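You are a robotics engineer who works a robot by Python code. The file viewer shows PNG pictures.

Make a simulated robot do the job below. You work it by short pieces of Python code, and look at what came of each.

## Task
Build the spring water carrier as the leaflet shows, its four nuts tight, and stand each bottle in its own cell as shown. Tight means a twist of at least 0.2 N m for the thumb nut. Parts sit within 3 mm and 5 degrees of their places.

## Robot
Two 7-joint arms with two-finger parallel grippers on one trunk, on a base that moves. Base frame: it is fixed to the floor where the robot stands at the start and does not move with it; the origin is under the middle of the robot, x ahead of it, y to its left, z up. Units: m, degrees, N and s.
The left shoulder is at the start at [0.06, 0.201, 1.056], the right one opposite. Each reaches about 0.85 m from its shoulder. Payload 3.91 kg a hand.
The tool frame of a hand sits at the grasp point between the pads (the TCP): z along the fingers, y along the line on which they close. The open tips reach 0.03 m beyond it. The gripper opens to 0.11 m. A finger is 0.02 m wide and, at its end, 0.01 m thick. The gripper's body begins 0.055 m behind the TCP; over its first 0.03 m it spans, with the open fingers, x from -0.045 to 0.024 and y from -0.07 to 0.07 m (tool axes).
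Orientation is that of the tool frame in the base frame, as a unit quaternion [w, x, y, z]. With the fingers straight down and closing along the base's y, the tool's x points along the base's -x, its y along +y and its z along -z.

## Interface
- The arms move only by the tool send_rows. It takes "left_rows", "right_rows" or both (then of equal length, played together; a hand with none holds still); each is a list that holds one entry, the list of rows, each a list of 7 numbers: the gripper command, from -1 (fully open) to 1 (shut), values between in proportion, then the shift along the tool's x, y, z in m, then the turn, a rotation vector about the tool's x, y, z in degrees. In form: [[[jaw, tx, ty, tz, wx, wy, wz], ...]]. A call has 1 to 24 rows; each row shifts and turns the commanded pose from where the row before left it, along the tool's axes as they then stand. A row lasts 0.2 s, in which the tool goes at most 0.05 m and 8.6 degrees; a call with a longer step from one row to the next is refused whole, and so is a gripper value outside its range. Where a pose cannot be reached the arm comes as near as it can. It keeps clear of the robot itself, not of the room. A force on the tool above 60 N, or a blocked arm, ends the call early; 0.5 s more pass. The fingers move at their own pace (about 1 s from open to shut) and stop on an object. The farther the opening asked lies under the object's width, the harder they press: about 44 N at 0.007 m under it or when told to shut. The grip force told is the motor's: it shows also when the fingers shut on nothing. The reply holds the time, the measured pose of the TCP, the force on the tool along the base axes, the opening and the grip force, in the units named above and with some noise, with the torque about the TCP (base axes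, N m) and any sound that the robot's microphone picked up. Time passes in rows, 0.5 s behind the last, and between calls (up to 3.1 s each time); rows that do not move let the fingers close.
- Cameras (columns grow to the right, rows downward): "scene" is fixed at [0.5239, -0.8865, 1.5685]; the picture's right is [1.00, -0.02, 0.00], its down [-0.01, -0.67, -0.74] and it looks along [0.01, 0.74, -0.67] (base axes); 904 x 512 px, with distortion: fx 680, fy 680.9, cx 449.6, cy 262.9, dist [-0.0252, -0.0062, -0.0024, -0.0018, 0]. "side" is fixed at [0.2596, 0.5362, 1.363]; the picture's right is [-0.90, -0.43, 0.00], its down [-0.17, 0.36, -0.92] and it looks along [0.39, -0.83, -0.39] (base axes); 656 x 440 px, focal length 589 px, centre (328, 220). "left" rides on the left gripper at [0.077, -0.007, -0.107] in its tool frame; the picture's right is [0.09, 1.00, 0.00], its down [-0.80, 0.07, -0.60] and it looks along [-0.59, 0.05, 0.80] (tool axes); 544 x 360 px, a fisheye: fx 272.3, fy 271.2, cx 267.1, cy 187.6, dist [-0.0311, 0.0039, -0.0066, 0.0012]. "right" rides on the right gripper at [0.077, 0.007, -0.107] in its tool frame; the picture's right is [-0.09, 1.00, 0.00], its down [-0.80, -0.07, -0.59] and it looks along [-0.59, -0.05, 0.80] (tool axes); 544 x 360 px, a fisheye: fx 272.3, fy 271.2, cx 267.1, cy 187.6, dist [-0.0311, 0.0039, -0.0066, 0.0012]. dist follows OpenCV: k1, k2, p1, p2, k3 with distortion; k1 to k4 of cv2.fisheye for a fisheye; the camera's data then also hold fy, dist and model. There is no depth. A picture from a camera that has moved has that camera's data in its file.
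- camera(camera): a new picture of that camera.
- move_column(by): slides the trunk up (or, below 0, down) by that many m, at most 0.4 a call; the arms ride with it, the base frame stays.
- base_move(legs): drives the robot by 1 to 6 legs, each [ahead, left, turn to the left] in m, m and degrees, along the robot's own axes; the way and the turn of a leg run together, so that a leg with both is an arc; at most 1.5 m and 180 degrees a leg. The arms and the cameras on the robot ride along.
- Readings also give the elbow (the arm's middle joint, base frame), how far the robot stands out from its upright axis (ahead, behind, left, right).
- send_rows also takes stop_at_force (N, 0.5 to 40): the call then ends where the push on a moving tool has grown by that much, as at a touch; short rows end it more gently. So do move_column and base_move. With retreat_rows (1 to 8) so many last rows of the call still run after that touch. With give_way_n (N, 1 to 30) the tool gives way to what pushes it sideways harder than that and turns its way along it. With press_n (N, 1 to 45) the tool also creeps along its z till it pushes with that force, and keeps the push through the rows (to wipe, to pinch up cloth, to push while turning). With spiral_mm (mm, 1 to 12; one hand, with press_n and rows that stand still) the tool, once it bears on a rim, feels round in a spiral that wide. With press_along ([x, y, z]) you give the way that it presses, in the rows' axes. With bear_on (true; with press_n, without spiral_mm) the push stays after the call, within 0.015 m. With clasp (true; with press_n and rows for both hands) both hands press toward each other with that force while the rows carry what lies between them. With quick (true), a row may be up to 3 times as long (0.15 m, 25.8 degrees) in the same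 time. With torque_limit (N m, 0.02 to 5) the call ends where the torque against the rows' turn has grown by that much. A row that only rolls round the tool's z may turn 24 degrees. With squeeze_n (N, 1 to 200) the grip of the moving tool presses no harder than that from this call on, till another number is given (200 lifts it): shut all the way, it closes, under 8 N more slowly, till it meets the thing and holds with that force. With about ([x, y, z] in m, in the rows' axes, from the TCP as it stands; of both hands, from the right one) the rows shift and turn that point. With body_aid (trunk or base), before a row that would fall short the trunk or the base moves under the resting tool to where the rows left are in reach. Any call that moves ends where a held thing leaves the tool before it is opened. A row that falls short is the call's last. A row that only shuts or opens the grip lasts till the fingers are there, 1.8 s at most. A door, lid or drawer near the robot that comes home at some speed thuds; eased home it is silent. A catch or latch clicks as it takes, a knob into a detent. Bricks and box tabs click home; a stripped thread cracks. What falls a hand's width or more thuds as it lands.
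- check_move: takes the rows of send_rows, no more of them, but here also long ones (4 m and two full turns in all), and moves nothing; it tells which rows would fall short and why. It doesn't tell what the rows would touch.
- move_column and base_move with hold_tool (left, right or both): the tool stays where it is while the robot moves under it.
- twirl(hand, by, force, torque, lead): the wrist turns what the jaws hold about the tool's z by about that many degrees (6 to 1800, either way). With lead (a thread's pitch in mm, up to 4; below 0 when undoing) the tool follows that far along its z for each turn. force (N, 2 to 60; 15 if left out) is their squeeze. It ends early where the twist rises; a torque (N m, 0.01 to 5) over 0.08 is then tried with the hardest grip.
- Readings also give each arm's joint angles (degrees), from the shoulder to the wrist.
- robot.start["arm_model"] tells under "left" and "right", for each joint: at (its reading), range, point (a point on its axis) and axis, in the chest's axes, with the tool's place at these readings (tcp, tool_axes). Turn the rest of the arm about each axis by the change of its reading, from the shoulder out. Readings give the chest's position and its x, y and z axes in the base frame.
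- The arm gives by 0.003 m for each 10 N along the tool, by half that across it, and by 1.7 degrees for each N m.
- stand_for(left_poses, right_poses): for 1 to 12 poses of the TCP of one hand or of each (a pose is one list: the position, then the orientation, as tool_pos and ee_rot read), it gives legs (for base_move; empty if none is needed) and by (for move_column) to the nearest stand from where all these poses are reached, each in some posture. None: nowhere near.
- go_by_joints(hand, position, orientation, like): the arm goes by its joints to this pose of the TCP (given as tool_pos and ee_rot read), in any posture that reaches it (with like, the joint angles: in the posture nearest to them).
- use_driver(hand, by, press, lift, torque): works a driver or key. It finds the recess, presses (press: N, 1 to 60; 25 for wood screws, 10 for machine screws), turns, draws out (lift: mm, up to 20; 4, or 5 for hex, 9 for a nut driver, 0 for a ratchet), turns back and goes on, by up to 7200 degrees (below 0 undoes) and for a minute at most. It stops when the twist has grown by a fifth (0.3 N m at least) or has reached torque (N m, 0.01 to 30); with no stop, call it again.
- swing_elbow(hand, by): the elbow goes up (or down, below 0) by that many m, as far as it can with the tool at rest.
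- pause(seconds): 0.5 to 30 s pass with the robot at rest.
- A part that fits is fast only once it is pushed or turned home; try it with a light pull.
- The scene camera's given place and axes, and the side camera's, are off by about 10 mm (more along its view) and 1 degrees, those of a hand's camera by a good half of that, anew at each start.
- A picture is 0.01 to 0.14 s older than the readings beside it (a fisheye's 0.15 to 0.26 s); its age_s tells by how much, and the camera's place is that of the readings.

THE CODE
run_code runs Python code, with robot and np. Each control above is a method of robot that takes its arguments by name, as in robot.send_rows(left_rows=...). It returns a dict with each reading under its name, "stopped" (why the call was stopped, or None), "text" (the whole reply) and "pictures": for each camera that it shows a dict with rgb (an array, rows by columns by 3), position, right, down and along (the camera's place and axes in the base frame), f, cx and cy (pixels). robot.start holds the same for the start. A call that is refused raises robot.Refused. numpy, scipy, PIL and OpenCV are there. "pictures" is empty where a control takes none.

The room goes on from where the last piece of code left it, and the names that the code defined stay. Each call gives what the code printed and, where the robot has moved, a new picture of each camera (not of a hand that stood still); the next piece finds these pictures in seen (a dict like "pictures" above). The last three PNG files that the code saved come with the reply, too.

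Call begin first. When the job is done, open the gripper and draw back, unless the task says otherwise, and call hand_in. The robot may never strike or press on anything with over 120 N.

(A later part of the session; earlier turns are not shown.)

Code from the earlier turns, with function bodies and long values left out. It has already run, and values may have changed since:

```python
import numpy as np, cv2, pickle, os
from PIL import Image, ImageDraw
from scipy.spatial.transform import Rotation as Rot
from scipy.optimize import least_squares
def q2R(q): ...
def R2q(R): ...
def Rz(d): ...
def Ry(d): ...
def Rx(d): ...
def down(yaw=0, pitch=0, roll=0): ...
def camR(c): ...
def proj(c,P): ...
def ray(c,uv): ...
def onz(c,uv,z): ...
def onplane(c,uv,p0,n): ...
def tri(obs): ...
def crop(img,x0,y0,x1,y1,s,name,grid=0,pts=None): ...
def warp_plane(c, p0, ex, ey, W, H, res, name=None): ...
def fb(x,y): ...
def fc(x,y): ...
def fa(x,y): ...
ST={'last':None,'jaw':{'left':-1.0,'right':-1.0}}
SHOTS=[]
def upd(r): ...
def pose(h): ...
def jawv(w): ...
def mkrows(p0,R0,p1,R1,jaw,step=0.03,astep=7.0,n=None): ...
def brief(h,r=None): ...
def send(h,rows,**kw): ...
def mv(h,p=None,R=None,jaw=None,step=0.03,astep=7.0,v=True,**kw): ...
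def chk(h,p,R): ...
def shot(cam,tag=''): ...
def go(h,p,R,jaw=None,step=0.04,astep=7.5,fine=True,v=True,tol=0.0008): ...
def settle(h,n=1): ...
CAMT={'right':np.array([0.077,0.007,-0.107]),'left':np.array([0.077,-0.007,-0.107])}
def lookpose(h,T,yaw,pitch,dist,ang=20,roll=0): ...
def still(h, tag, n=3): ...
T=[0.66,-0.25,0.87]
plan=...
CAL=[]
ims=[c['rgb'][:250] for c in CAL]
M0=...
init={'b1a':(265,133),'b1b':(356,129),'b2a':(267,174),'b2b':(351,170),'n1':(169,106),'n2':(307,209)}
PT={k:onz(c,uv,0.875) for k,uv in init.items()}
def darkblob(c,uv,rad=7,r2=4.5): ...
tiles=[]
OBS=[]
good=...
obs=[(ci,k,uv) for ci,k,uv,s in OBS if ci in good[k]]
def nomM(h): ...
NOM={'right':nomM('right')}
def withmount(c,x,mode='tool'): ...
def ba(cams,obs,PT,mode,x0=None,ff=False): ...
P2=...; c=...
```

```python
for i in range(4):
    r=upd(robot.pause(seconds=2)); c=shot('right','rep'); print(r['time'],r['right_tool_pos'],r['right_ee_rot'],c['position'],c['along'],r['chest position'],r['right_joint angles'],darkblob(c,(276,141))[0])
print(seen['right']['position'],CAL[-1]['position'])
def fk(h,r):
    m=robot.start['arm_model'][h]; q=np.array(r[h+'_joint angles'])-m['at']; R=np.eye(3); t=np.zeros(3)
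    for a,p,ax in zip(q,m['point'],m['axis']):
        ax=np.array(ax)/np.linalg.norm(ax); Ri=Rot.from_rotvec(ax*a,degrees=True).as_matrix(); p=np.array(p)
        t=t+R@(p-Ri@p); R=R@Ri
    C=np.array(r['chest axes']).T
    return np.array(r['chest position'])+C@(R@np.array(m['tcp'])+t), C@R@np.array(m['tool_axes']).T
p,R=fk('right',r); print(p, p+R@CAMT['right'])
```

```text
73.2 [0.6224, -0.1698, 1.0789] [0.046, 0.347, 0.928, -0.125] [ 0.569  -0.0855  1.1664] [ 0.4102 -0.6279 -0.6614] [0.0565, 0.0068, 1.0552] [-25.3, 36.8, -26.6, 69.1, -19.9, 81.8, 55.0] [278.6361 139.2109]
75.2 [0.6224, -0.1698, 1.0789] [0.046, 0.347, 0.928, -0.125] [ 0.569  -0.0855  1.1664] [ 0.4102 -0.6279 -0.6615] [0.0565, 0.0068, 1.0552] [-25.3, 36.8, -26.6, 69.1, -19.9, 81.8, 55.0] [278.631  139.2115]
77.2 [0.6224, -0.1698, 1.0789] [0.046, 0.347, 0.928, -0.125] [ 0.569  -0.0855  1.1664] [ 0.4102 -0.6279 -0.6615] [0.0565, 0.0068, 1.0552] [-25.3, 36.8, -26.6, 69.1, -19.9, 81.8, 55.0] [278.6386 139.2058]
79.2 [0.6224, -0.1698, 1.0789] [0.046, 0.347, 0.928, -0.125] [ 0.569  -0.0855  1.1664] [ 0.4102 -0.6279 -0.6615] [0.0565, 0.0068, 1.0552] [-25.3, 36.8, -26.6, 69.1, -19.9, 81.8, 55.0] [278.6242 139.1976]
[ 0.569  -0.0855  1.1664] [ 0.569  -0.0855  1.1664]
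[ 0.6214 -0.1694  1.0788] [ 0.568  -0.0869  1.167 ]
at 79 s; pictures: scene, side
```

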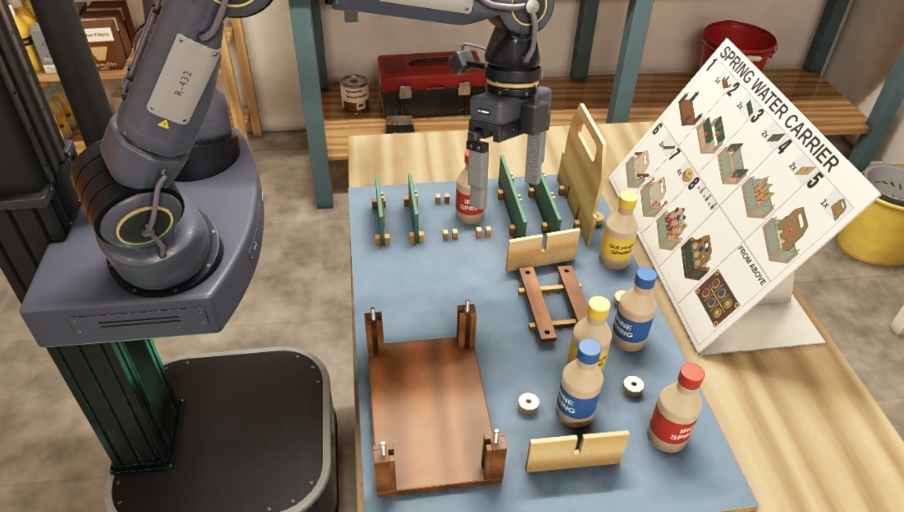

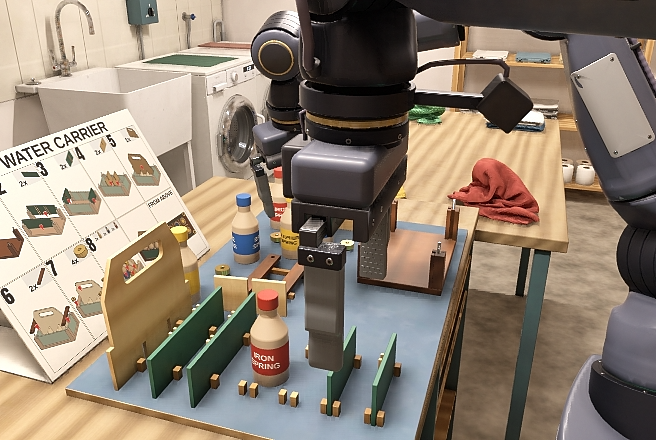

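```python
def boxpts(x0,x1,y0,y1,z0,z1,d=0.008):
    g=[np.linspace(a,b,max(2,int(np.ceil((b-a)/d))+1)) for a,b in((x0,x1),(y0,y1),(z0,z1))]
    P=np.stack(np.meshgrid(*g,indexing='ij'),-1); m=np.ones(P.shape[:3],bool); m[1:-1,1:-1,1:-1]=False
    return P[m]
def handpts(w=0.11):
    L=[]
    for s in(-1,1):
        a=boxpts(-.01,.01,w/2,w/2+.011,0,.03,.005); b=boxpts(-.011,.011,w/2,w/2+.018,-.055,0,.006)
        for q in(a,b): L.append(q*[1,s,1])
    L+=[boxpts(-.045,.024,-.07,.07,-.085,-.055),boxpts(-.065,.04,-.06,.06,-.24,-.085,.012),boxpts(.055,.12,-.028,.028,-.16,-.09,.012)]
    return np.vstack(L)
# obstacles: (name, cx, cy, yaw, hx, hy, top)
OBST={'mat':(0.6,-0.2,7,0.5,0.6,0.872),'base':(0.525,-0.392,7,0.075,0.115,0.968),
 'shorts':(0.455,-0.02,7,0.035,0.06,0.94),'longs':(0.675,0.0,7,0.035,0.1,0.94),'handle':(0.765,0.02,7,0.015,0.1,1.045),
 'div1':(0.69,-0.118,7,0.06,0.012,0.935),'div2':(0.665,-0.46,7,0.06,0.012,0.935),'bars':(0.70,-0.21,7,0.05,0.075,0.89),
 'red1':(0.583,0.003,0,0.03,0.03,1.0),'blue1':(0.79,-0.267,0,0.03,0.03,1.0),'yel1':(0.722,-0.32,0,0.03,0.03,1.0),'blue2':(0.70,-0.388,0,0.03,0.03,1.0),'red2':(0.806,-0.422,0,0.03,0.03,1.0),'yel2':(0.803,-0.105,0,0.03,0.03,1.0),
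 'leaf1':(0.91,-0.075,6.4,0.045,0.215,1.02),'leaf2':(0.99,-0.066,6.4,0.045,0.215,1.125)}
def clearance(P,skip=()):
    best=(9,None)
    for k,(cx,cy,yw,hx,hy,top) in OBST.items():
        if k in skip: continue
        Q=(P-[cx,cy,0])@Rz(yw); d=np.stack([abs(Q[:,0])-hx,abs(Q[:,1])-hy,Q[:,2]-top],1)
        dd=np.linalg.norm(np.maximum(d,0),axis=1)+np.minimum(d.max(1),0)
        if dd.min()<best[0]: best=(round(float(dd.min()),4),k)
    return best
def pathclear(h,p1,R1,w=None,skip=(),extra=None,start=None):
    p0,R0=start or pose(h); w=ST['last'][h+'_gripper_width'] if w is None else w
    H=handpts(w)
    if extra is not None: H=np.vstack([H,extra])
    rv=Rot.from_matrix(R0.T@R1).as_rotvec(); best=(9,None)
    for t in np.linspace(0,1,15):
        R=R0@Rot.from_rotvec(rv*t).as_matrix(); c=clearance(p0+(np.asarray(p1)-p0)*t+H@R.T,skip)
        if c[0]<best[0]: best=c
    return best
def sgo(h,p,R,margin=0.015,skip=(),**kw):
    c=pathclear(h,p,R,skip=skip)
    if c[0]<margin: print('NOT CLEAR',c,np.round(p,3)); return None
    t=chk(h,p,R)
    if 'every row' not in t: print('NO REACH',np.round(p,3),t); return None
    return go(h,p,R,**kw)
def still(h,tag,n=1):
    r=upd(robot.pause(seconds=0.5)); c=shot(h,tag); c['fk']=fk(h,r); c['w']=r[h+'_gripper_width']; return c
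plan=[([0.62,-0.10,1.08],7,0,0),([0.66,-0.38,1.08],7,0,0),([0.62,-0.40,1.08],7,10,30),([0.60,-0.22,1.07],7,0,0),([0.63,-0.20,0.97],7,0,0),([0.58,-0.19,0.97],7,30,0),([0.54,-0.2,1.02],7,42,0),
 ([0.60,-0.2,1.06],7,10,0),([0.60,-0.08,1.07],7,8,-30),([0.66,-0.2,1.09],7,-15,0),([0.68,-0.22,1.18],7,0,0),([0.64,-0.12,1.08],-60,25,0),([0.60,-0.25,1.09],40,10,0),([0.66,-0.40,1.08],85,30,0)]
for p,y,pi,ro in plan:
    if sgo('right',p,down(y,pi,ro)): CAL.append(still('right','cal'))
ims=[c['rgb'][:250] for c in CAL[12:]]
while len(ims)%3: ims.append(ims[0]*0)
Image.fromarray(np.vstack([np.hstack(ims[i:i+3]) for i in range(0,len(ims),3)])).save('a.png')
```

```text
right p=[ 0.6208 -0.0982  1.0793] ypr=[6.9,-0.1,-0.1] F=[0.6, -0.4, -1.0] T=[0.01, 0.0, -0.05] w=0.1099 gf=0.1
right p=[ 0.6603 -0.3814  1.079 ] ypr=[6.9,-0.1,-0.1] F=[0.0, 0.3, -0.1] T=[0.0, 0.0, 0.0] w=0.1099 gf=0.1
right p=[ 0.6204 -0.4002  1.0808] ypr=[7.1,10.3,30.2] F=[0.5, -0.2, -0.2] T=[-0.02, 0.04, -0.03] w=0.1099 gf=0.1
right p=[ 0.5991 -0.2189  1.0708] ypr=[6.9,-0.0,-0.1] F=[-0.6, 0.6, 0.5] T=[-0.02, 0.0, 0.0] w=0.1099 gf=0.0
NOT CLEAR (0.005, 'div1') [ 0.63 -0.2   0.97]
NOT CLEAR (0.0054, 'base') [ 0.58 -0.19  0.97]
right p=[ 0.5414 -0.2009  1.0189] ypr=[7.0,41.9,0.4] F=[-0.3, -0.3, 0.3] T=[-0.01, 0.02, 0.01] w=0.1099 gf=0.1
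right p=[ 0.5986 -0.1995  1.0593] ypr=[7.2,9.8,-0.4] F=[-0.1, -0.2, 0.0] T=[0.0, -0.01, 0.04] w=0.1099 gf=0.2
right p=[ 0.6003 -0.0798  1.0704] ypr=[6.9,8.4,-29.9] F=[0.7, 0.5, 0.3] T=[-0.02, 0.04, 0.02] w=0.1099 gf=0.1
right p=[ 0.6592 -0.2005  1.0913] ypr=[7.1,-15.1,0.1] F=[-0.2, -0.8, 0.2] T=[-0.06, -0.02, -0.02] w=0.1099 gf=0.2
right p=[ 0.6817 -0.2193  1.1797] ypr=[7.0,-0.2,0.2] F=[0.3, -0.2, -0.6] T=[0.0, -0.02, -0.03] w=0.1099 gf=0.1
right p=[ 0.641  -0.1202  1.0797] ypr=[-60.0,25.5,0.2] F=[-0.5, -0.6, 0.7] T=[-0.04, -0.01, 0.01] w=0.1099 gf=0.0
right p=[ 0.5984 -0.2495  1.0891] ypr=[39.6,10.0,0.7] F=[0.2, -0.3, 0.6] T=[-0.01, 0.03, -0.01] w=0.1099 gf=0.0
right p=[ 0.6604 -0.3999  1.0808] ypr=[85.0,29.6,-0.1] F=[0.0, 0.0, 0.6] T=[0.01, 0.0, -0.02] w=0.1099 gf=0.0
at 115 s; pictures: scene, right, side, a.png
```

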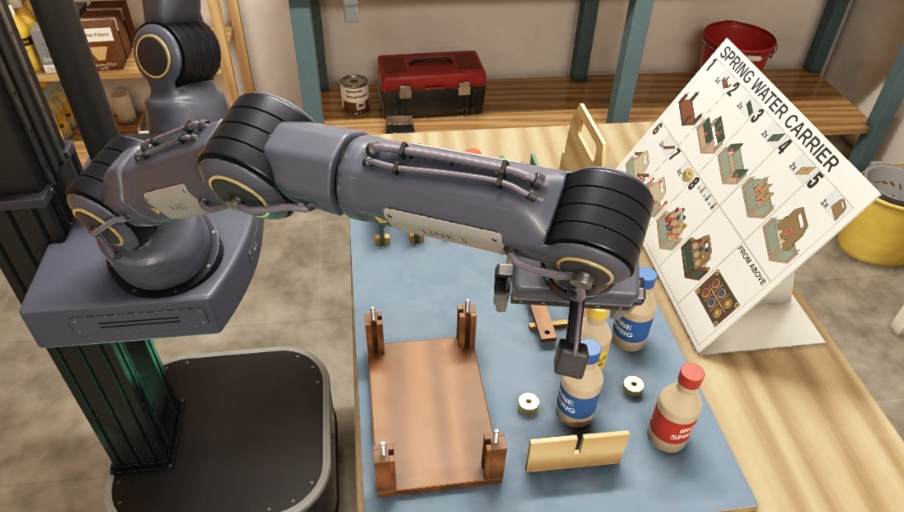

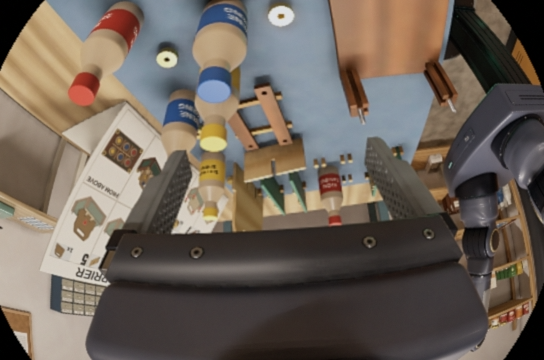

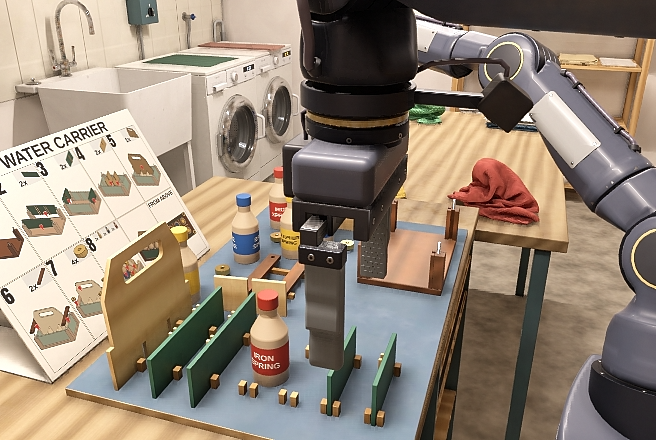

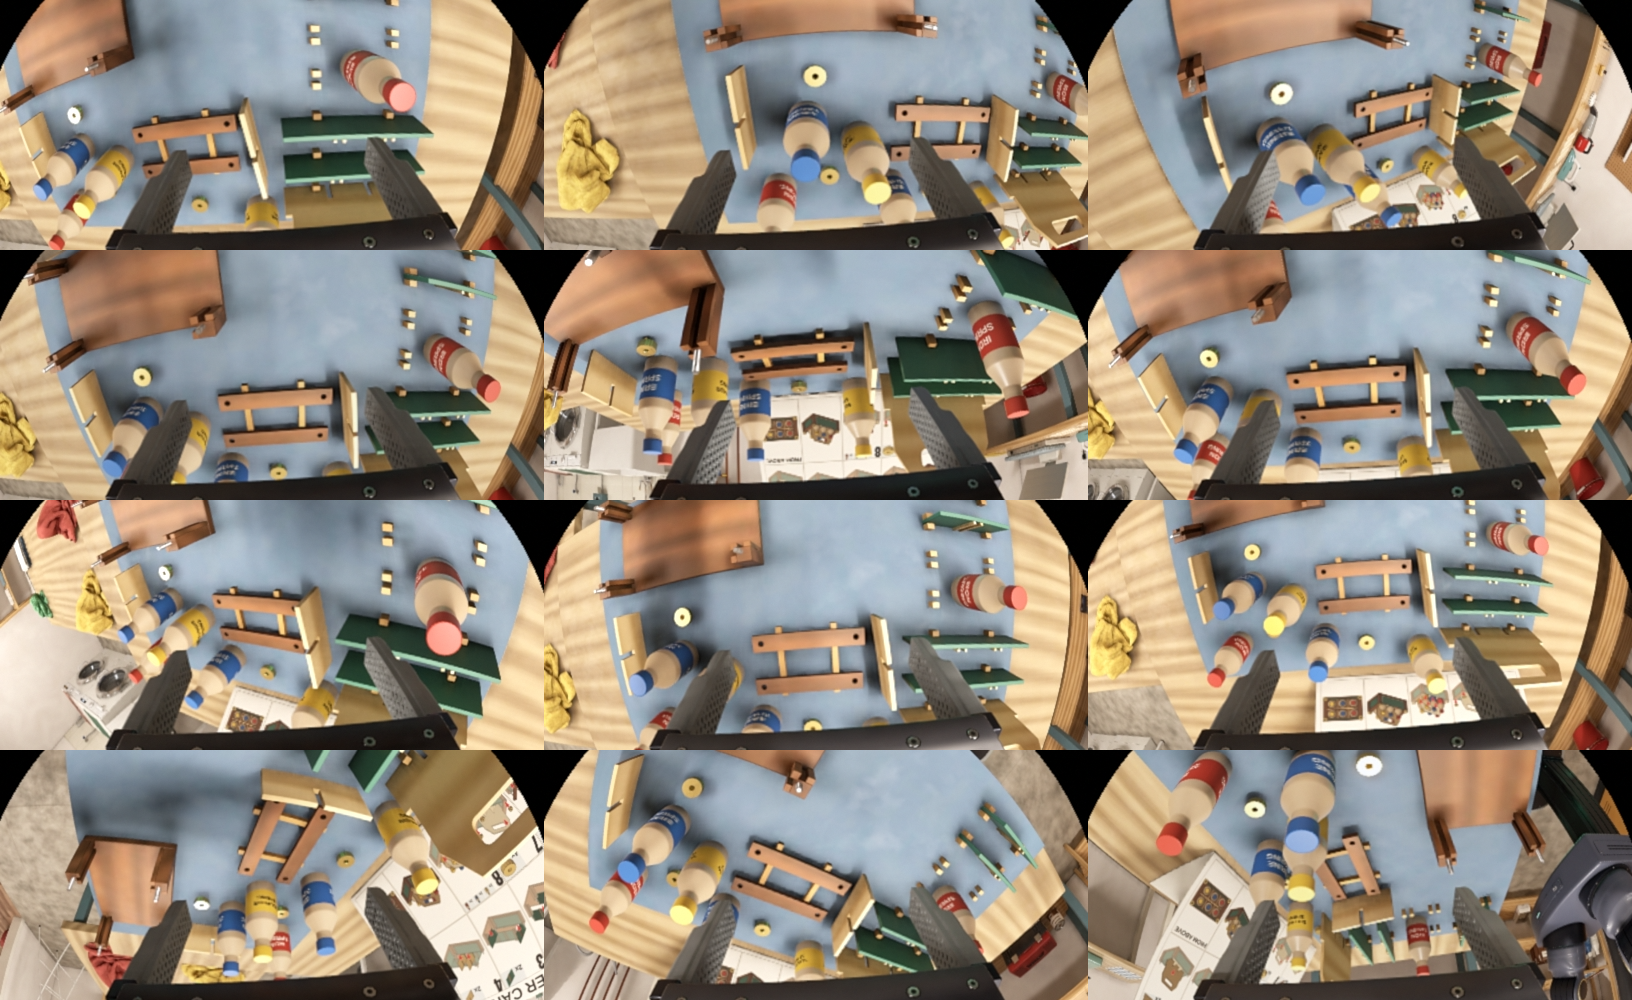

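```python
NOM={'right':nomM('right')}
def toolest(c,wc=0.5):
    h=c['cam']; U,_,Vt=np.linalg.svd(camR(c).T); Rt2=U@Vt@NOM[h].T
    Rm=Rot.from_matrix([c['tR'],Rt2]).mean([1-wc,wc]).as_matrix()
    # average at camera for the camera source, at tcp for tool source
    p2=c['position']-Rm@(CAMT[h]+COFF[h])
    return (1-wc)*c['tp']+wc*p2, Rm
COFF={'right':np.mean([c['tR'].T@(c['position']-c['tp'])-CAMT['right'] for c in SHOTS if c['cam']=='right' and c['tag']!='rep'],0)}
print(COFF)
def camat(c,tp,tR,x):
    h=c['cam']; d=dict(c); Rc=tR@NOM[h]@Rot.from_rotvec(x[3:6]).as_matrix()
    d['position']=tp+tR@(CAMT[h]+x[:3]); d['right'],d['down'],d['along']=Rc.T; d['ep']=tp; d['eR']=tR
    return d
def withmount(c,x,mode=0.5):
    if mode=='fk': tp,tR=c['fk']
    else:
        if ('te',mode) not in c: c[('te',mode)]=toolest(c,mode)
        tp,tR=c[('te',mode)]
    return camat(c,tp,tR,x)
x=np.array([0,-0.0063,0.005,0.004,0.005,-0.004]); P_=P2
ALL=CAL+[c for c in SHOTS if c['tag'] in('s1','s2')]
for it in range(3):
    ob2=[]
    for ci,c in enumerate(ALL):
        cc=withmount(c,x)
        for k,p in P_.items():
            uv=proj(cc,p)[0]; d=darkblob(c,uv,rad=3)
            if d is not None and d[1]<-12 and np.linalg.norm(d[0]-uv)<(3.5 if it==0 else 2.2): ob2.append((ci,k,d[0]))
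    x,P_,r=ba(ALL,ob2,P_,0.5); print(len(ob2),x[:3],np.degrees(x[3:6]),np.sqrt((r**2).mean()))
for wc in(0,0.3,0.7,1):
    x1,P1,r1=ba(ALL,ob2,P_,wc); print(wc,x1[:3],np.degrees(x1[3:6]),np.sqrt((r1**2).mean()),P1['b1a'],np.linalg.norm(P1['b1a']-P1['b1b']))
for k in P_: print('    ',k,P_[k])
for ci in range(len(ALL)):
    q=[rr for (a,_,_),rr in zip(ob2,r) if a==ci]; print(ci,len(q),np.mean(q,0).round(2),np.std(q,0).round(2), (ALL[ci]['fk'][0]-ALL[ci]['tp'])*1000 if 'fk' in ALL[ci] else '')
```

```text
{'right': array([0.0009, 0.0004, 0.0006])}
135 [ 0.0041 -0.0064 -0.008 ] [ 0.3572  0.3892 -0.4075] 0.48708852789015844
142 [ 0.0043 -0.0063 -0.0083] [ 0.3258  0.3555 -0.3291] 0.40070396015256876
142 [ 0.0043 -0.0063 -0.0083] [ 0.3258  0.3555 -0.3291] 0.4007039601185899
0 [ 0.0046 -0.0072 -0.0083] [ 0.2751  0.5175 -0.459 ] 0.5201820825515382 [ 0.6838 -0.2717  0.8892] 0.11985270806025086
0.3 [ 0.0044 -0.0066 -0.0084] [ 0.3112  0.408  -0.3852] 0.4177936245182045 [ 0.6837 -0.2715  0.8892] 0.11988755914546675
0.7 [ 0.0043 -0.0062 -0.0081] [ 0.3363  0.3171 -0.2715] 0.4372894507069183 [ 0.6835 -0.2713  0.8889] 0.11988596716685518
1 [ 0.0042 -0.006  -0.008 ] [ 0.3504  0.2621 -0.1832] 0.5777598553394317 [ 0.6833 -0.2712  0.8888] 0.11989483101205418
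     b1a [ 0.6836 -0.2714  0.8891]
     b1b [ 0.669  -0.1524  0.8888]
     b2a [ 0.7427 -0.2675  0.8889]
     b2b [ 0.728  -0.1484  0.8888]
     n1 [ 0.6473 -0.3836  0.886 ]
     n2 [ 0.8043 -0.1997  0.8857]
     n3 [ 0.7846 -0.3573  0.8864]
0 6 [-0.03  0.24] [0.12 0.07] 
1 5 [0.05 0.05] [0.07 0.13] 
2 7 [-0.19 -0.57] [0.14 0.09] 
3 6 [ 0.47 -0.28] [0.51 0.42] 
4 5 [-0.36  0.12] [0.09 0.18] 
5 6 [ 0.1  -0.17] [0.17 0.12] 
6 7 [0.93 0.24] [0.15 0.13] 
7 6 [ 0.05 -0.41] [0.34 0.35] 
8 7 [-0.53  0.25] [0.07 0.12] 
9 5 [0.22 0.1 ] [0.11 0.07] 
10 7 [-0.23 -0.21] [0.32 0.16] 
11 5 [0.17 0.22] [0.11 0.05] 
12 6 [0.21 0.03] [0.12 0.06] [-1.5562  0.2782 -0.2143]
13 6 [0.01 0.32] [0.11 0.09] [-1.7086  0.8884  1.6702]
14 4 [0.62 0.17] [0.13 0.25] [-1.8907  1.2577  0.7163]
15 6 [0.4  0.03] [0.1  0.11] [-1.5031  0.6376  0.0433]
16 2 [-0.29 -0.46] [0.02 0.12] [-2.8877  1.0852  0.4044]
17 6 [-0.23  0.69] [0.06 0.08] [-0.8938 -1.0379  2.4499]
18 4 [ 0.2  -0.57] [0.63 0.09] [-1.6481 -1.0828  1.9354]
19 5 [0.6  0.16] [0.05 0.18] [-1.0252 -0.0965  0.4545]
20 6 [-0.03 -0.26] [0.16 0.09] [-1.2559 -0.5145  0.7236]
21 4 [ 0.02 -0.38] [0.08 0.12] [-3.2374  1.1807 -0.0634]
22 7 [-0.53 -0.21] [0.14 0.1 ] [-2.2063  1.2866  2.6241]
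23 6 [0.11 0.1 ] [0.79 0.15] [-2.0866  0.9975  3.2975]
24 6 [-0.41  0.17] [0.11 0.13] 
25 2 [-0.15 -0.04] [0.   0.02]
at 115 s; pictures: none, as the robot has not moved
```

```python
MOUNT={'right':x[:6].copy()}
def cal(c):
    return withmount(c,MOUNT[c['cam']])
def boxedges(lo,hi):
    E=[]
    for ax in range(3):
        o=[a for a in range(3) if a!=ax]
        for s in(0,1):
            for t in(0,1):
                a=np.zeros(3);b=np.zeros(3);a[ax]=lo[ax];b[ax]=hi[ax]
                a[o[0]]=b[o[0]]=(lo,hi)[s][o[0]];a[o[1]]=b[o[1]]=(lo,hi)[t][o[1]];E.append((a,b))
    return E
def overlay(c,edges,box,s,name=None,col=(0,255,0),im=None,grid=0):
    x0,y0,x1,y1=[int(round(b)) for b in box]; x0=max(x0,0);y0=max(y0,0)
    if im is None: im=crop(c,x0,y0,x1,y1,s,None,grid=grid)
    d=ImageDraw.Draw(im)
    for a,b in edges:
        uv=proj(c,np.linspace(a,b,12)); d.line([((u-x0+.5)*s,(v-y0+.5)*s) for u,v in uv],fill=col,width=1)
    if name: im.save(name)
    return im
def xf(edges,p,R): return [(p+R@a,p+R@b) for a,b in edges]
c=cal(CAL[15])
E=xf(boxedges([-.01,.055,-.03],[.01,.065,.03])+boxedges([-.01,-.065,-.03],[.01,-.055,.03]),c['ep'],c['eR'])
overlay(c,E,(90,120,470,260),4,'a.png')
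BS=[]
sgo('right',[0.56,-0.39,1.08],down(7,0))
for p,y,pi,ro in [([0.55,-0.39,1.015],7,0,0),([0.49,-0.32,1.01],7,0,0),([0.60,-0.31,1.03],7,-5,0),([0.51,-0.47,1.01],7,0,0),([0.62,-0.47,1.04],7,-5,0),([0.53,-0.42,1.02],97,0,0),([0.52,-0.29,1.01],97,0,0),([0.52,-0.36,1.02],-83,0,0),([0.54,-0.48,1.02],-83,0,0)]:
    if sgo('right',p,down(y,pi,ro),margin=0.008): BS.append(still('right','base'))
ims=[c['rgb'][:250] for c in BS]
while len(ims)%3: ims.append(ims[0]*0)
Image.fromarray(np.vstack([np.hstack(ims[i:i+3]) for i in range(0,len(ims),3)])).save('b.png')
```

```text
right p=[ 0.5606 -0.3897  1.0816] ypr=[6.9,-0.0,0.0] F=[1.0, 0.4, 0.6] T=[0.01, -0.02, 0.0] w=0.1099 gf=0.2
right p=[ 0.5479 -0.3894  1.0127] ypr=[7.0,-0.0,0.0] F=[0.4, -0.1, -0.2] T=[0.05, -0.01, -0.02] w=0.1099 gf=0.1
right p=[ 0.4894 -0.3211  1.0103] ypr=[7.0,-0.0,0.0] F=[-0.1, 0.5, 0.6] T=[-0.03, -0.05, 0.02] w=0.1099 gf=0.2
right p=[ 0.6015 -0.3083  1.029 ] ypr=[7.1,-5.0,0.2] F=[-0.6, 1.5, -0.1] T=[-0.02, -0.06, -0.01] w=0.1099 gf=0.0
right p=[ 0.51   -0.4724  1.0112] ypr=[7.1,0.1,-0.2] F=[0.0, 0.4, -0.3] T=[-0.03, -0.02, -0.02] w=0.1099 gf=0.1
right p=[ 0.6203 -0.4712  1.0404] ypr=[7.1,-5.0,0.1] F=[0.2, 0.7, -0.3] T=[0.02, 0.01, -0.03] w=0.1099 gf=0.0
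right p=[ 0.5306 -0.4186  1.0197] ypr=[96.9,0.1,-0.2] F=[0.1, -0.2, -0.1] T=[-0.01, 0.02, 0.0] w=0.1099 gf=0.1
right p=[ 0.5198 -0.2914  1.0108] ypr=[96.6,-0.0,-0.2] F=[-0.6, 0.3, -1.0] T=[0.01, -0.01, -0.02] w=0.1099 gf=0.0
right p=[ 0.5208 -0.358   1.0188] ypr=[-82.9,-0.0,-0.5] F=[-0.2, -0.1, -0.2] T=[-0.01, -0.02, 0.0] w=0.1099 gf=0.0
right p=[ 0.5395 -0.481   1.0206] ypr=[-82.9,-0.0,0.0] F=[0.4, 0.0, 0.5] T=[-0.01, 0.0, 0.0] w=0.1099 gf=0.0
at 143 s; pictures: scene, right, side, a.png, b.png
```

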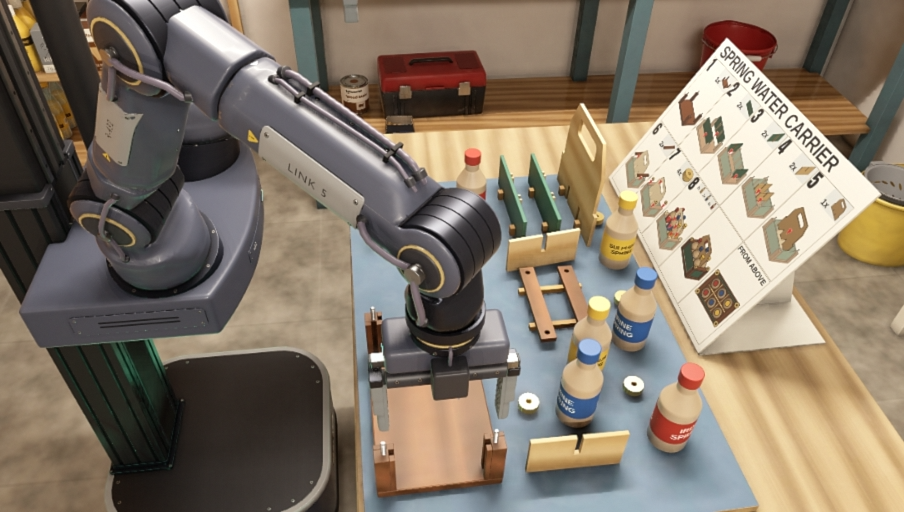

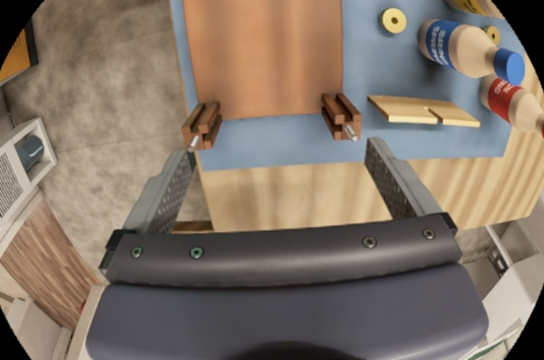

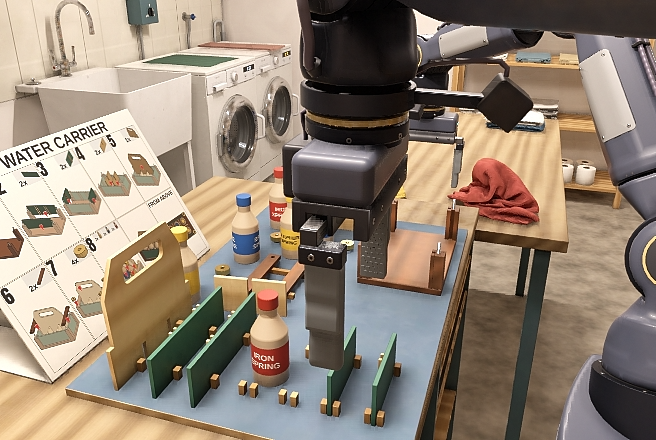

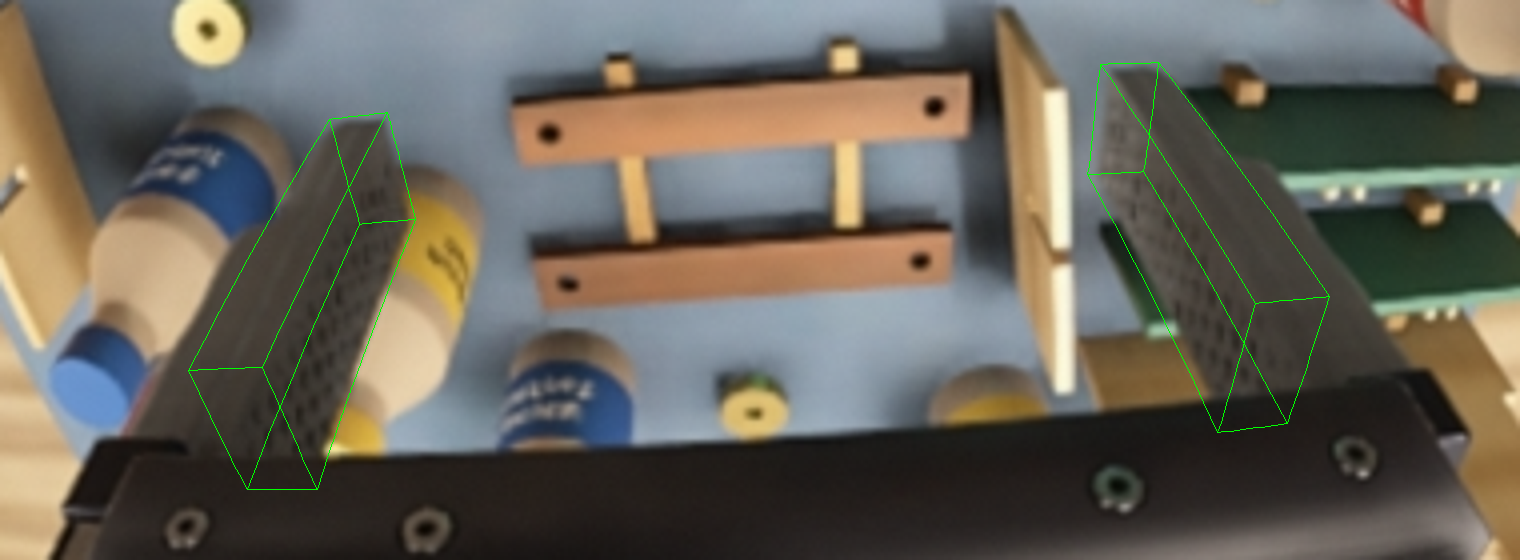

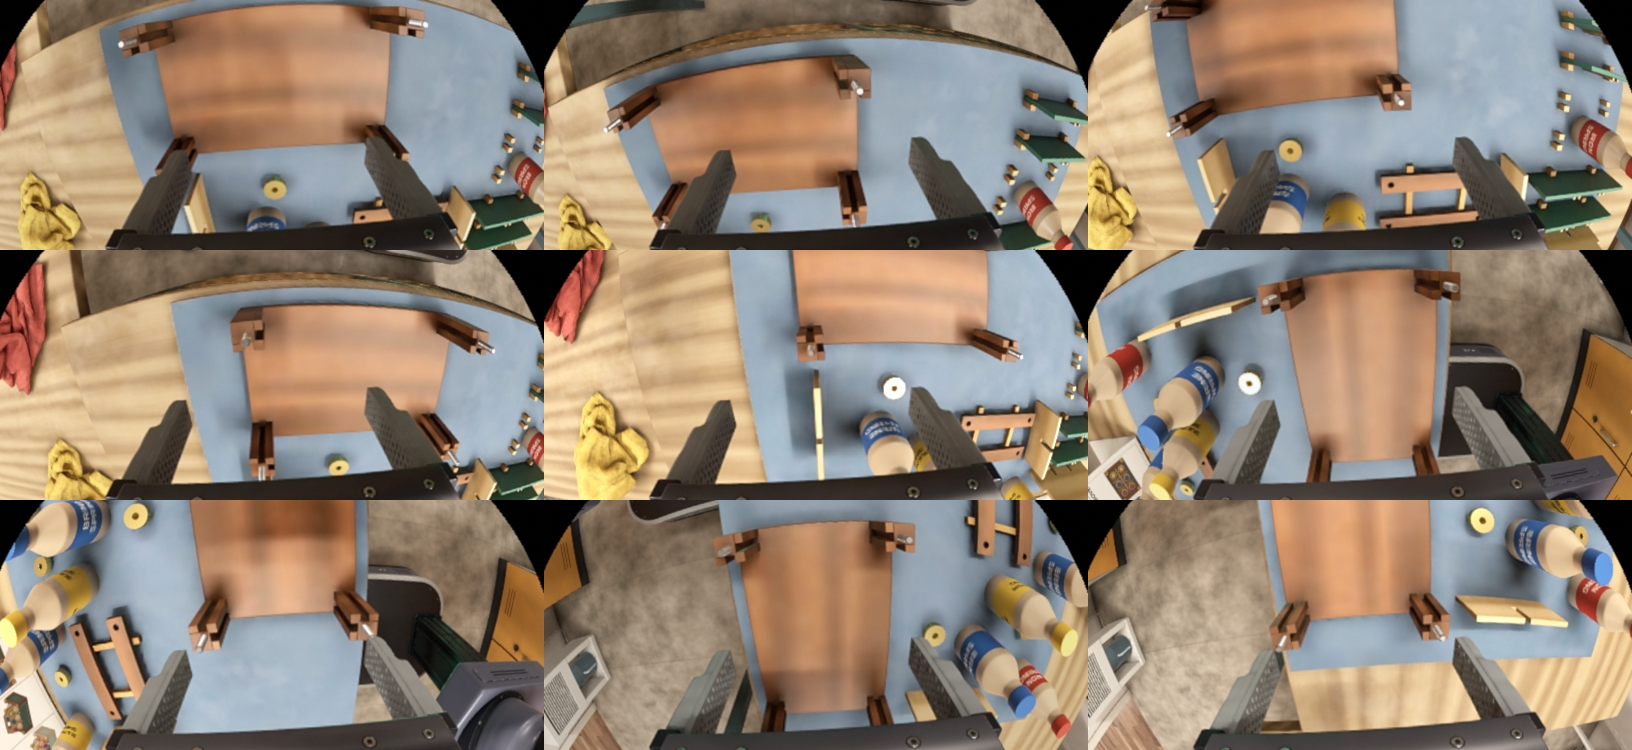

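```python
ts=[crop(BS[1],275,45,335,105,10,None,grid=10),crop(BS[2],280,62,340,122,10,None,grid=10),crop(BS[3],220,48,280,108,10,None,grid=10),crop(BS[4],237,62,297,122,10,None,grid=10),crop(BS[6],180,85,245,160,8,None,grid=10),crop(BS[6],322,82,392,152,8,None,grid=10)]
def sheet(ts,nc,name):
    w=max(t.size[0] for t in ts);h=max(t.size[1] for t in ts); im=Image.new('RGB',(w*nc,h*((len(ts)+nc-1)//nc)))
    for i,t in enumerate(ts): im.paste(t,((i%nc)*w,(i//nc)*h))
    im.save(name)
sheet(ts,3,'a.png')
```

```text
at 143 s; pictures: a.png
```

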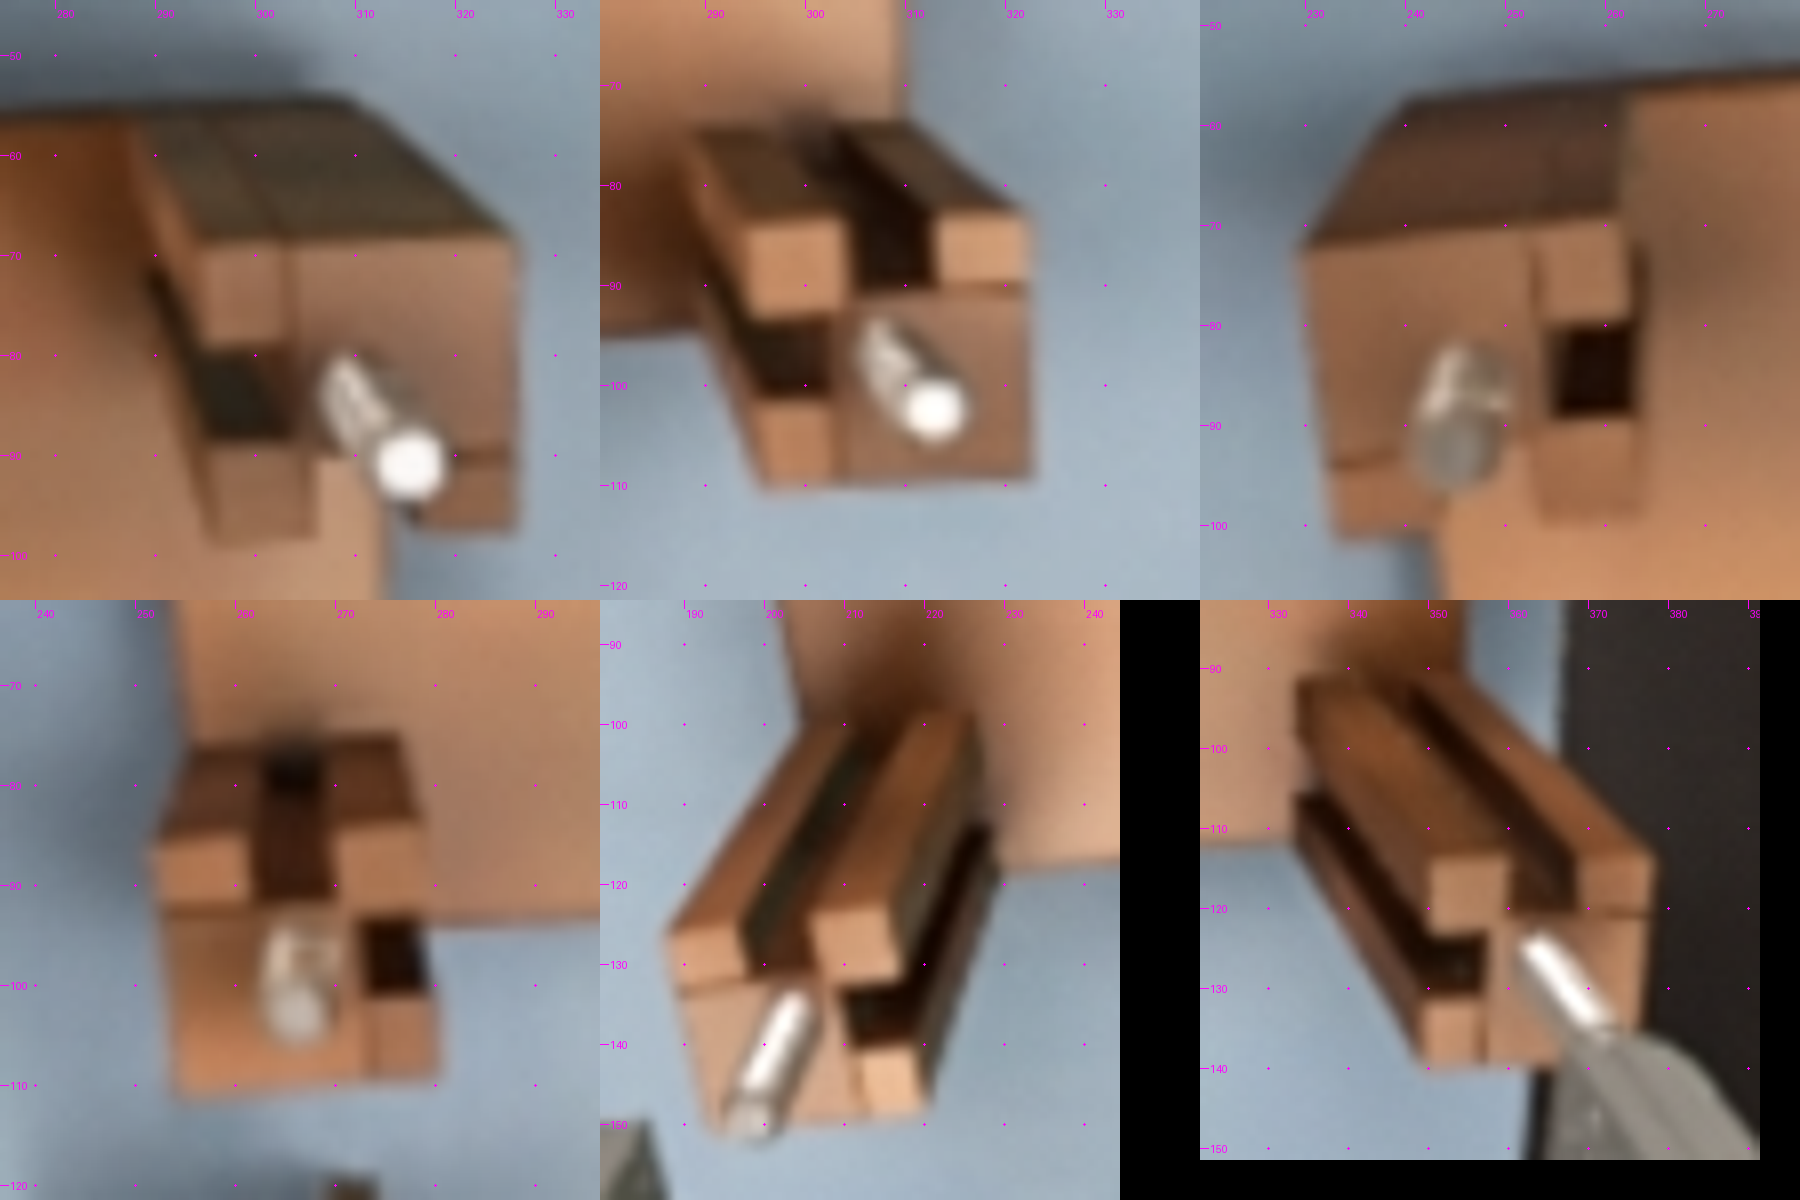

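```python
lib3=r'''
from scipy.ndimage import map_coordinates
def prism(poly,a0,a1,ax=2):
    def P(q,a):
        return np.array({2:[q[0],q[1],a],0:[a,q[0],q[1]],1:[q[0],a,q[1]]}[ax],float)
    E=[];n=len(poly)
    for i in range(n):
        E+=[(P(poly[i],a1),P(poly[(i+1)%n],a1)),(P(poly[i],a0),P(poly[(i+1)%n],a0)),(P(poly[i],a0),P(poly[i],a1))]
    return E
def box(x0,x1,y0,y1,z0,z1): return (np.array([min(x0,x1),min(y0,y1),min(z0,z1)]),np.array([max(x0,x1),max(y0,y1),max(z0,z1)]))
def occluded(o,P,boxes,eps=0.0003):
    # boxes: (lo,hi,p,R)
    hit=np.zeros(len(P),bool)
    for lo,hi,p,R in boxes:
        oo=(o-p)@R; D=(P-p)@R-oo; D=np.where(abs(D)<1e-12,1e-12,D)
        t1=(lo+eps-oo)/D;t2=(hi-eps-oo)/D
        tn=np.minimum(t1,t2).max(1);tf=np.maximum(t1,t2).min(1)
        hit|=(tn<tf)&(tn<1)&(tf>0)
    return hit
def handboxes(c,pad=0.002):
    if 'ep' not in c: return []
    w=c.get('w',0.11)/2;p,R=c['ep'],c['eR'];B=[]
    for s in(-1,1):
        B+=[box(-.01-pad,.01+pad,s*(w-pad/2),s*(w+.0105+pad),-.06,.03+pad),box(-.01-pad,.01+pad,s*w,s*(w+.016+pad),-.06,.012)]
    B.append(box(-.05,.027,-.075,.075,-.09,-.052))
    return [(lo,hi,p,R) for lo,hi in B]
def obstboxes(names):
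    return [(np.array([-OBST[k][3],-OBST[k][4],0.8]),np.array([OBST[k][3],OBST[k][4],OBST[k][5]]),np.array([OBST[k][0],OBST[k][1],0]),Rz(OBST[k][2])) for k in names]
def grads(c):
    if '_g' not in c:
        g=cv2.GaussianBlur(c['rgb'].astype(np.float32),(0,0),0.5); c['_g']=g
    return c['_g']
def samples(c,E,B,spacing=2.0,trim=1.5,extra=()):
    # E array (n,2,3); returns edge index, t
    idx=[];ts=[]
    a=proj(c,E[:,0]);b=proj(c,E[:,1]);L=np.linalg.norm(a-b,axis=1)
    for i,l in enumerate(L):
        if l<2*trim+1: continue
        n=max(1,min(40,int((l-2*trim)/spacing))); t=(trim+(np.arange(n)+.5)*(l-2*trim)/n)/l
        idx+= [i]*n; ts+=list(t)
    idx=np.array(idx,int);ts=np.array(ts)
    P=E[idx,0]+(E[idx,1]-E[idx,0])*ts[:,None]; uv=proj(c,P); H,W=c['rgb'].shape[:2]
    ok=(uv[:,0]>6)&(uv[:,0]<W-7)&(uv[:,1]>4)&(uv[:,1]<H-7)&~occluded(c['position'],P,list(B)+handboxes(c)+list(extra))
    if c.get('model')=='fisheye': ok&=np.hypot(uv[:,0]-c['cx'],uv[:,1]-c['cy'])<268
    return idx[ok],ts[ok]
def findedges(c,E,idx,ts,rad,minc=6):
    P=E[idx,0]+(E[idx,1]-E[idx,0])*ts[:,None]; uv=proj(c,P); d=E[idx,1]-E[idx,0]
    t=proj(c,P+1e-4*d/np.linalg.norm(d,axis=1,keepdims=True))-uv; t/=np.linalg.norm(t,axis=1,keepdims=True); n=np.stack([-t[:,1],t[:,0]],1)
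    s=np.arange(-rad-1,rad+1.01,0.125); g=grads(c); prof=0
    for k in(-1,0,1):
        Q=uv[:,None]+n[:,None]*s[None,:,None]+k*t[:,None]
        prof=prof+cv2.remap(g,Q[...,0].astype(np.float32),Q[...,1].astype(np.float32),cv2.INTER_CUBIC)/3
    G=np.linalg.norm(prof[:,8:]-prof[:,:-8],axis=2); ss=s[4:-4]
    pk=(G[:,1:-1]>=G[:,:-2])&(G[:,1:-1]>=G[:,2:]); sc=np.where(pk,G[:,1:-1]*np.exp(-0.5*(ss[1:-1]/(rad*0.8))**2),0)
    j=sc.argmax(1)+1; ar=np.arange(len(j)); m=G[ar,j]; ok=(sc.max(1)>0)&(m>minc)
    return ok,uv+n*ss[j][:,None],n,m
def perturb(c,d):
    e=dict(c); Rc=camR(c).T; dR=Rot.from_rotvec(d[3:6]).as_matrix(); piv=c.get('ep',c['position'])
    e['position']=piv+dR@(c['position']-piv)+d[:3]; e['right'],e['down'],e['along']=(dR@Rc).T
    if 'ep' in c: e['ep']=c['ep']+d[:3]; e['eR']=dR@c['eR']
    return e
def fit(model,par,free,cams,rads=(4,2.5,1.5,1.2),sp=0.0005,sr=0.12,extra=(),prior=None,v=True,percam=True,spacing=2.0,minc=6):
    par=dict(par); prior=prior or {}; par0=dict(par); nf=len(free)
    scale=np.array([0.3 if k.startswith(('yaw','rx','ry','rz')) else 0.001 for k in free])
    for c in cams: grads(c)
    D=np.zeros((len(cams),6)); sig=np.array([sp]*3+[np.radians(sr)]*3)
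    def mod(p,c):
        E,B=model(p,c) if model.__code__.co_argcount>1 else model(p); return np.array(E),B
    dep=model.__code__.co_argcount>1
    for rad in rads:
        M=[]
        for ci,c in enumerate(cams):
            cc=perturb(c,D[ci]); E,B=mod(par,cc); idx,ts=samples(cc,E,B,spacing,extra=extra)
            if len(idx)==0: M.append(None); continue
            ok,q,n,m=findedges(cc,E,idx,ts,rad,minc); M.append((idx[ok],ts[ok],q[ok],n[ok],np.minimum(m[ok]/25,1)) if ok.any() else None)
        def rc(ci,E,cc):
            idx,ts,q,n,w=M[ci]; P=E[idx,0]+(E[idx,1]-E[idx,0])*ts[:,None]; return ((proj(cc,P)-q)*n).sum(1)
        for it in range(4):
            N=nf+6*len(cams); A=np.zeros((N,N)); b=np.zeros(N); allr=[]
            Es=None
            for ci,c in enumerate(cams):
                if M[ci] is None: continue
                cc=perturb(c,D[ci])
                if Es is None or dep:
                    Es=[mod(par,cc)[0]]+[mod({**par,k:par[k]+s*0.01},cc)[0] for k,s in zip(free,scale)]
                r=rc(ci,Es[0],cc); J=np.zeros((len(r),N))
                for j in range(nf): J[:,j]=(rc(ci,Es[j+1],cc)-r)/0.01
                if percam:
                    for j in range(6):
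                        d=D[ci].copy(); d[j]+=sig[j]*0.01; c2=perturb(c,d); J[:,nf+6*ci+j]=(rc(ci,mod(par,c2)[0] if dep else Es[0],c2)-r)/0.01
                w=M[ci][4]/(1+(r/(0.35*rad))**2)/1.0**2
                A+=J.T@(J*w[:,None]); b+=J.T@(w*r); allr.append(r)
            for j,k in enumerate(free):
                s=prior.get(k,scale[j]*30)/scale[j]; A[j,j]+=1/s**2; b[j]+=(par[k]-par0[k])/scale[j]/s**2
            for ci in range(len(cams)):
                sl=slice(nf+6*ci,nf+6*ci+6); A[sl,sl]+=np.eye(6); b[sl]+=D[ci]/sig
            dx=-np.linalg.solve(A,b)
            for j,k in enumerate(free): par[k]+=dx[j]*scale[j]
            D+=dx[nf:].reshape(-1,6)*sig
    sd=np.sqrt(np.diag(np.linalg.inv(A)))[:nf]*scale; r=np.concatenate(allr)
    if v: print('n',len(r),'med|r| %.2f'%np.median(abs(r)),' '.join(f"{k}={par[k]:.4f}({s:.4f})" if sc<0.1 else f"{k}={par[k]:.2f}({s:.2f})" for k,s,sc in zip(free,sd,scale)))
    return par,[perturb(c,d) for c,d in zip(cams,D)]
def show(model,par,c,s=4,box_=None,name=None,pad=12,extra=(),grid=0):
    E,B=model(par,c) if model.__code__.co_argcount>1 else model(par); E=np.array(E)
    idx,ts=samples(c,E,B,1.0,0.0,extra); P=E[idx,0]+(E[idx,1]-E[idx,0])*ts[:,None]; uv=proj(c,P)
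    if box_ is None: box_=(*(uv.min(0)-pad),*(uv.max(0)+pad)) if len(uv) else (0,0,544,250)
    x0,y0,x1,y1=[max(0,int(b)) for b in box_]; im=crop(c,x0,y0,x1,y1,s,None,grid=grid); d=ImageDraw.Draw(im)
    for u,v in uv:
        X,Y=(u-x0+.5)*s,(v-y0+.5)*s; d.rectangle([X-.6,Y-.6,X+.6,Y+.6],fill=(0,255,0))
    if name: im.save(name)
    return im
def place(E,B,p,R):
    E=np.array(E); return E@R.T+p,[(lo,hi,p,R) for lo,hi in B]
def ppose(p): return np.array([p['x'],p['y'],p['z']]),Rz(p['yaw'])@Ry(p.get('ry',0))@Rx(p.get('rx',0))
def base_geo(p):
    hx,hy,s,g,d,H,t=[p[k] for k in('hx','hy','s','g','d','H','t')]; cx,cy=hx-s/2,hy-s/2
    E=[];B=[box(-hx,hx,-hy,hy,-t,0)]
    for a in(-1,1):
        E+=[([a*hx,-hy+s,0],[a*hx,hy-s,0]),([-hx+s,a*hy,0],[hx-s,a*hy,0])]
        for b in(-1,1):
            poly=np.array([(hx,hy),(hx-s,hy),(hx-s,cy+g/2),(hx-s+d,cy+g/2),(hx-s+d,cy-g/2),(hx-s,cy-g/2),(hx-s,hy-s),(cx-g/2,hy-s),(cx-g/2,hy-s+d),(cx+g/2,hy-s+d),(cx+g/2,hy-s),(hx,hy-s)])*[a,b]
            e=prism(poly,0,H); E+=e[0::3]+[e[2+3*i] for i in(0,1,2,5,6,7,10,11)]
            for x0,x1,y0,y1 in[(hx-s+d,hx,hy-s+d,hy),(hx-s,hx,cy+g/2,hy),(cx+g/2,hx,hy-s,hy),(hx-s,cx-g/2,hy-s,cy-g/2)]:
                B.append(box(a*x0,a*x1,b*y0,b*y1,0,H))
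            B.append(box(a*(cx-.004),a*(cx+.004),b*(cy-.004),b*(cy+.004),H+0.0005,H+.02))
    return E,B
def base_model(p): return place(*base_geo(p),*ppose(p))
'''
open('lib3.py','w').write(lib3); exec(lib3)
Bc=[cal(c) for c in BS]
a=tri([(Bc[1],(296,99)),(Bc[6],(350.3,113.8))]); b=tri([(Bc[2],(294,84)),(Bc[6],(215.5,122.5))]); print(a,b)
z=a[0][2]; c_=onz(Bc[3],(264,99.5),z); d_=onz(Bc[4],(278.7,83.5),z); print(c_,d_)
print(tri([(Bc[1],(309.5,54.5)),(Bc[7],(193,33))]))
ctr=(a[0]+b[0]+c_+d_)/4; v=a[0]+b[0]-c_-d_; print(ctr,np.degrees(np.arctan2(-v[0],v[1])),np.linalg.norm(v)/2,np.linalg.norm(a[0]-b[0]))
BP=dict(x=ctr[0],y=ctr[1],z=z-0.07,yaw=np.degrees(np.arctan2(-v[0],v[1])),hx=np.linalg.norm(a[0]-b[0])/2+.022,hy=np.linalg.norm(v)/4+.022,s=.022,g=.007,d=.006,H=.07,t=.008)
BP,Bf=fit(base_model,BP,['x','y','z','yaw','hx','hy','s','g','d','H'],Bc)
sheet([show(base_model,BP,Bf[i],2.5,(40,0,460,240)) for i in(0,1,3,6)],2,'a.png')
```

```text
(array([ 0.4651, -0.3076,  0.9429]), [[-0.2, -0.1], [-0.1, 0.1]]) (array([ 0.5634, -0.2959,  0.9427]), [[0.0, -0.1], [-0.1, -0.0]])
[ 0.4871 -0.4814  0.9429] [ 0.5842 -0.4696  0.9429]
(array([ 0.4411, -0.2903,  0.874 ]), [[-0.3, 0.1], [-0.1, -0.2]])
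[ 0.525  -0.3886  0.9428] 7.021040118086313 0.1750566050314926 0.09902324904767454
n 3459 med|r| 0.21 x=0.5246(0.0002) y=-0.3886(0.0002) z=0.8818(0.0006) yaw=7.00(0.04) hx=0.0710(0.0001) hy=0.1091(0.0002) s=0.0216(0.0001) g=0.0068(0.0001) d=0.0058(0.0001) H=0.0625(0.0002)
at 143 s; pictures: none, as the robot has not moved
```

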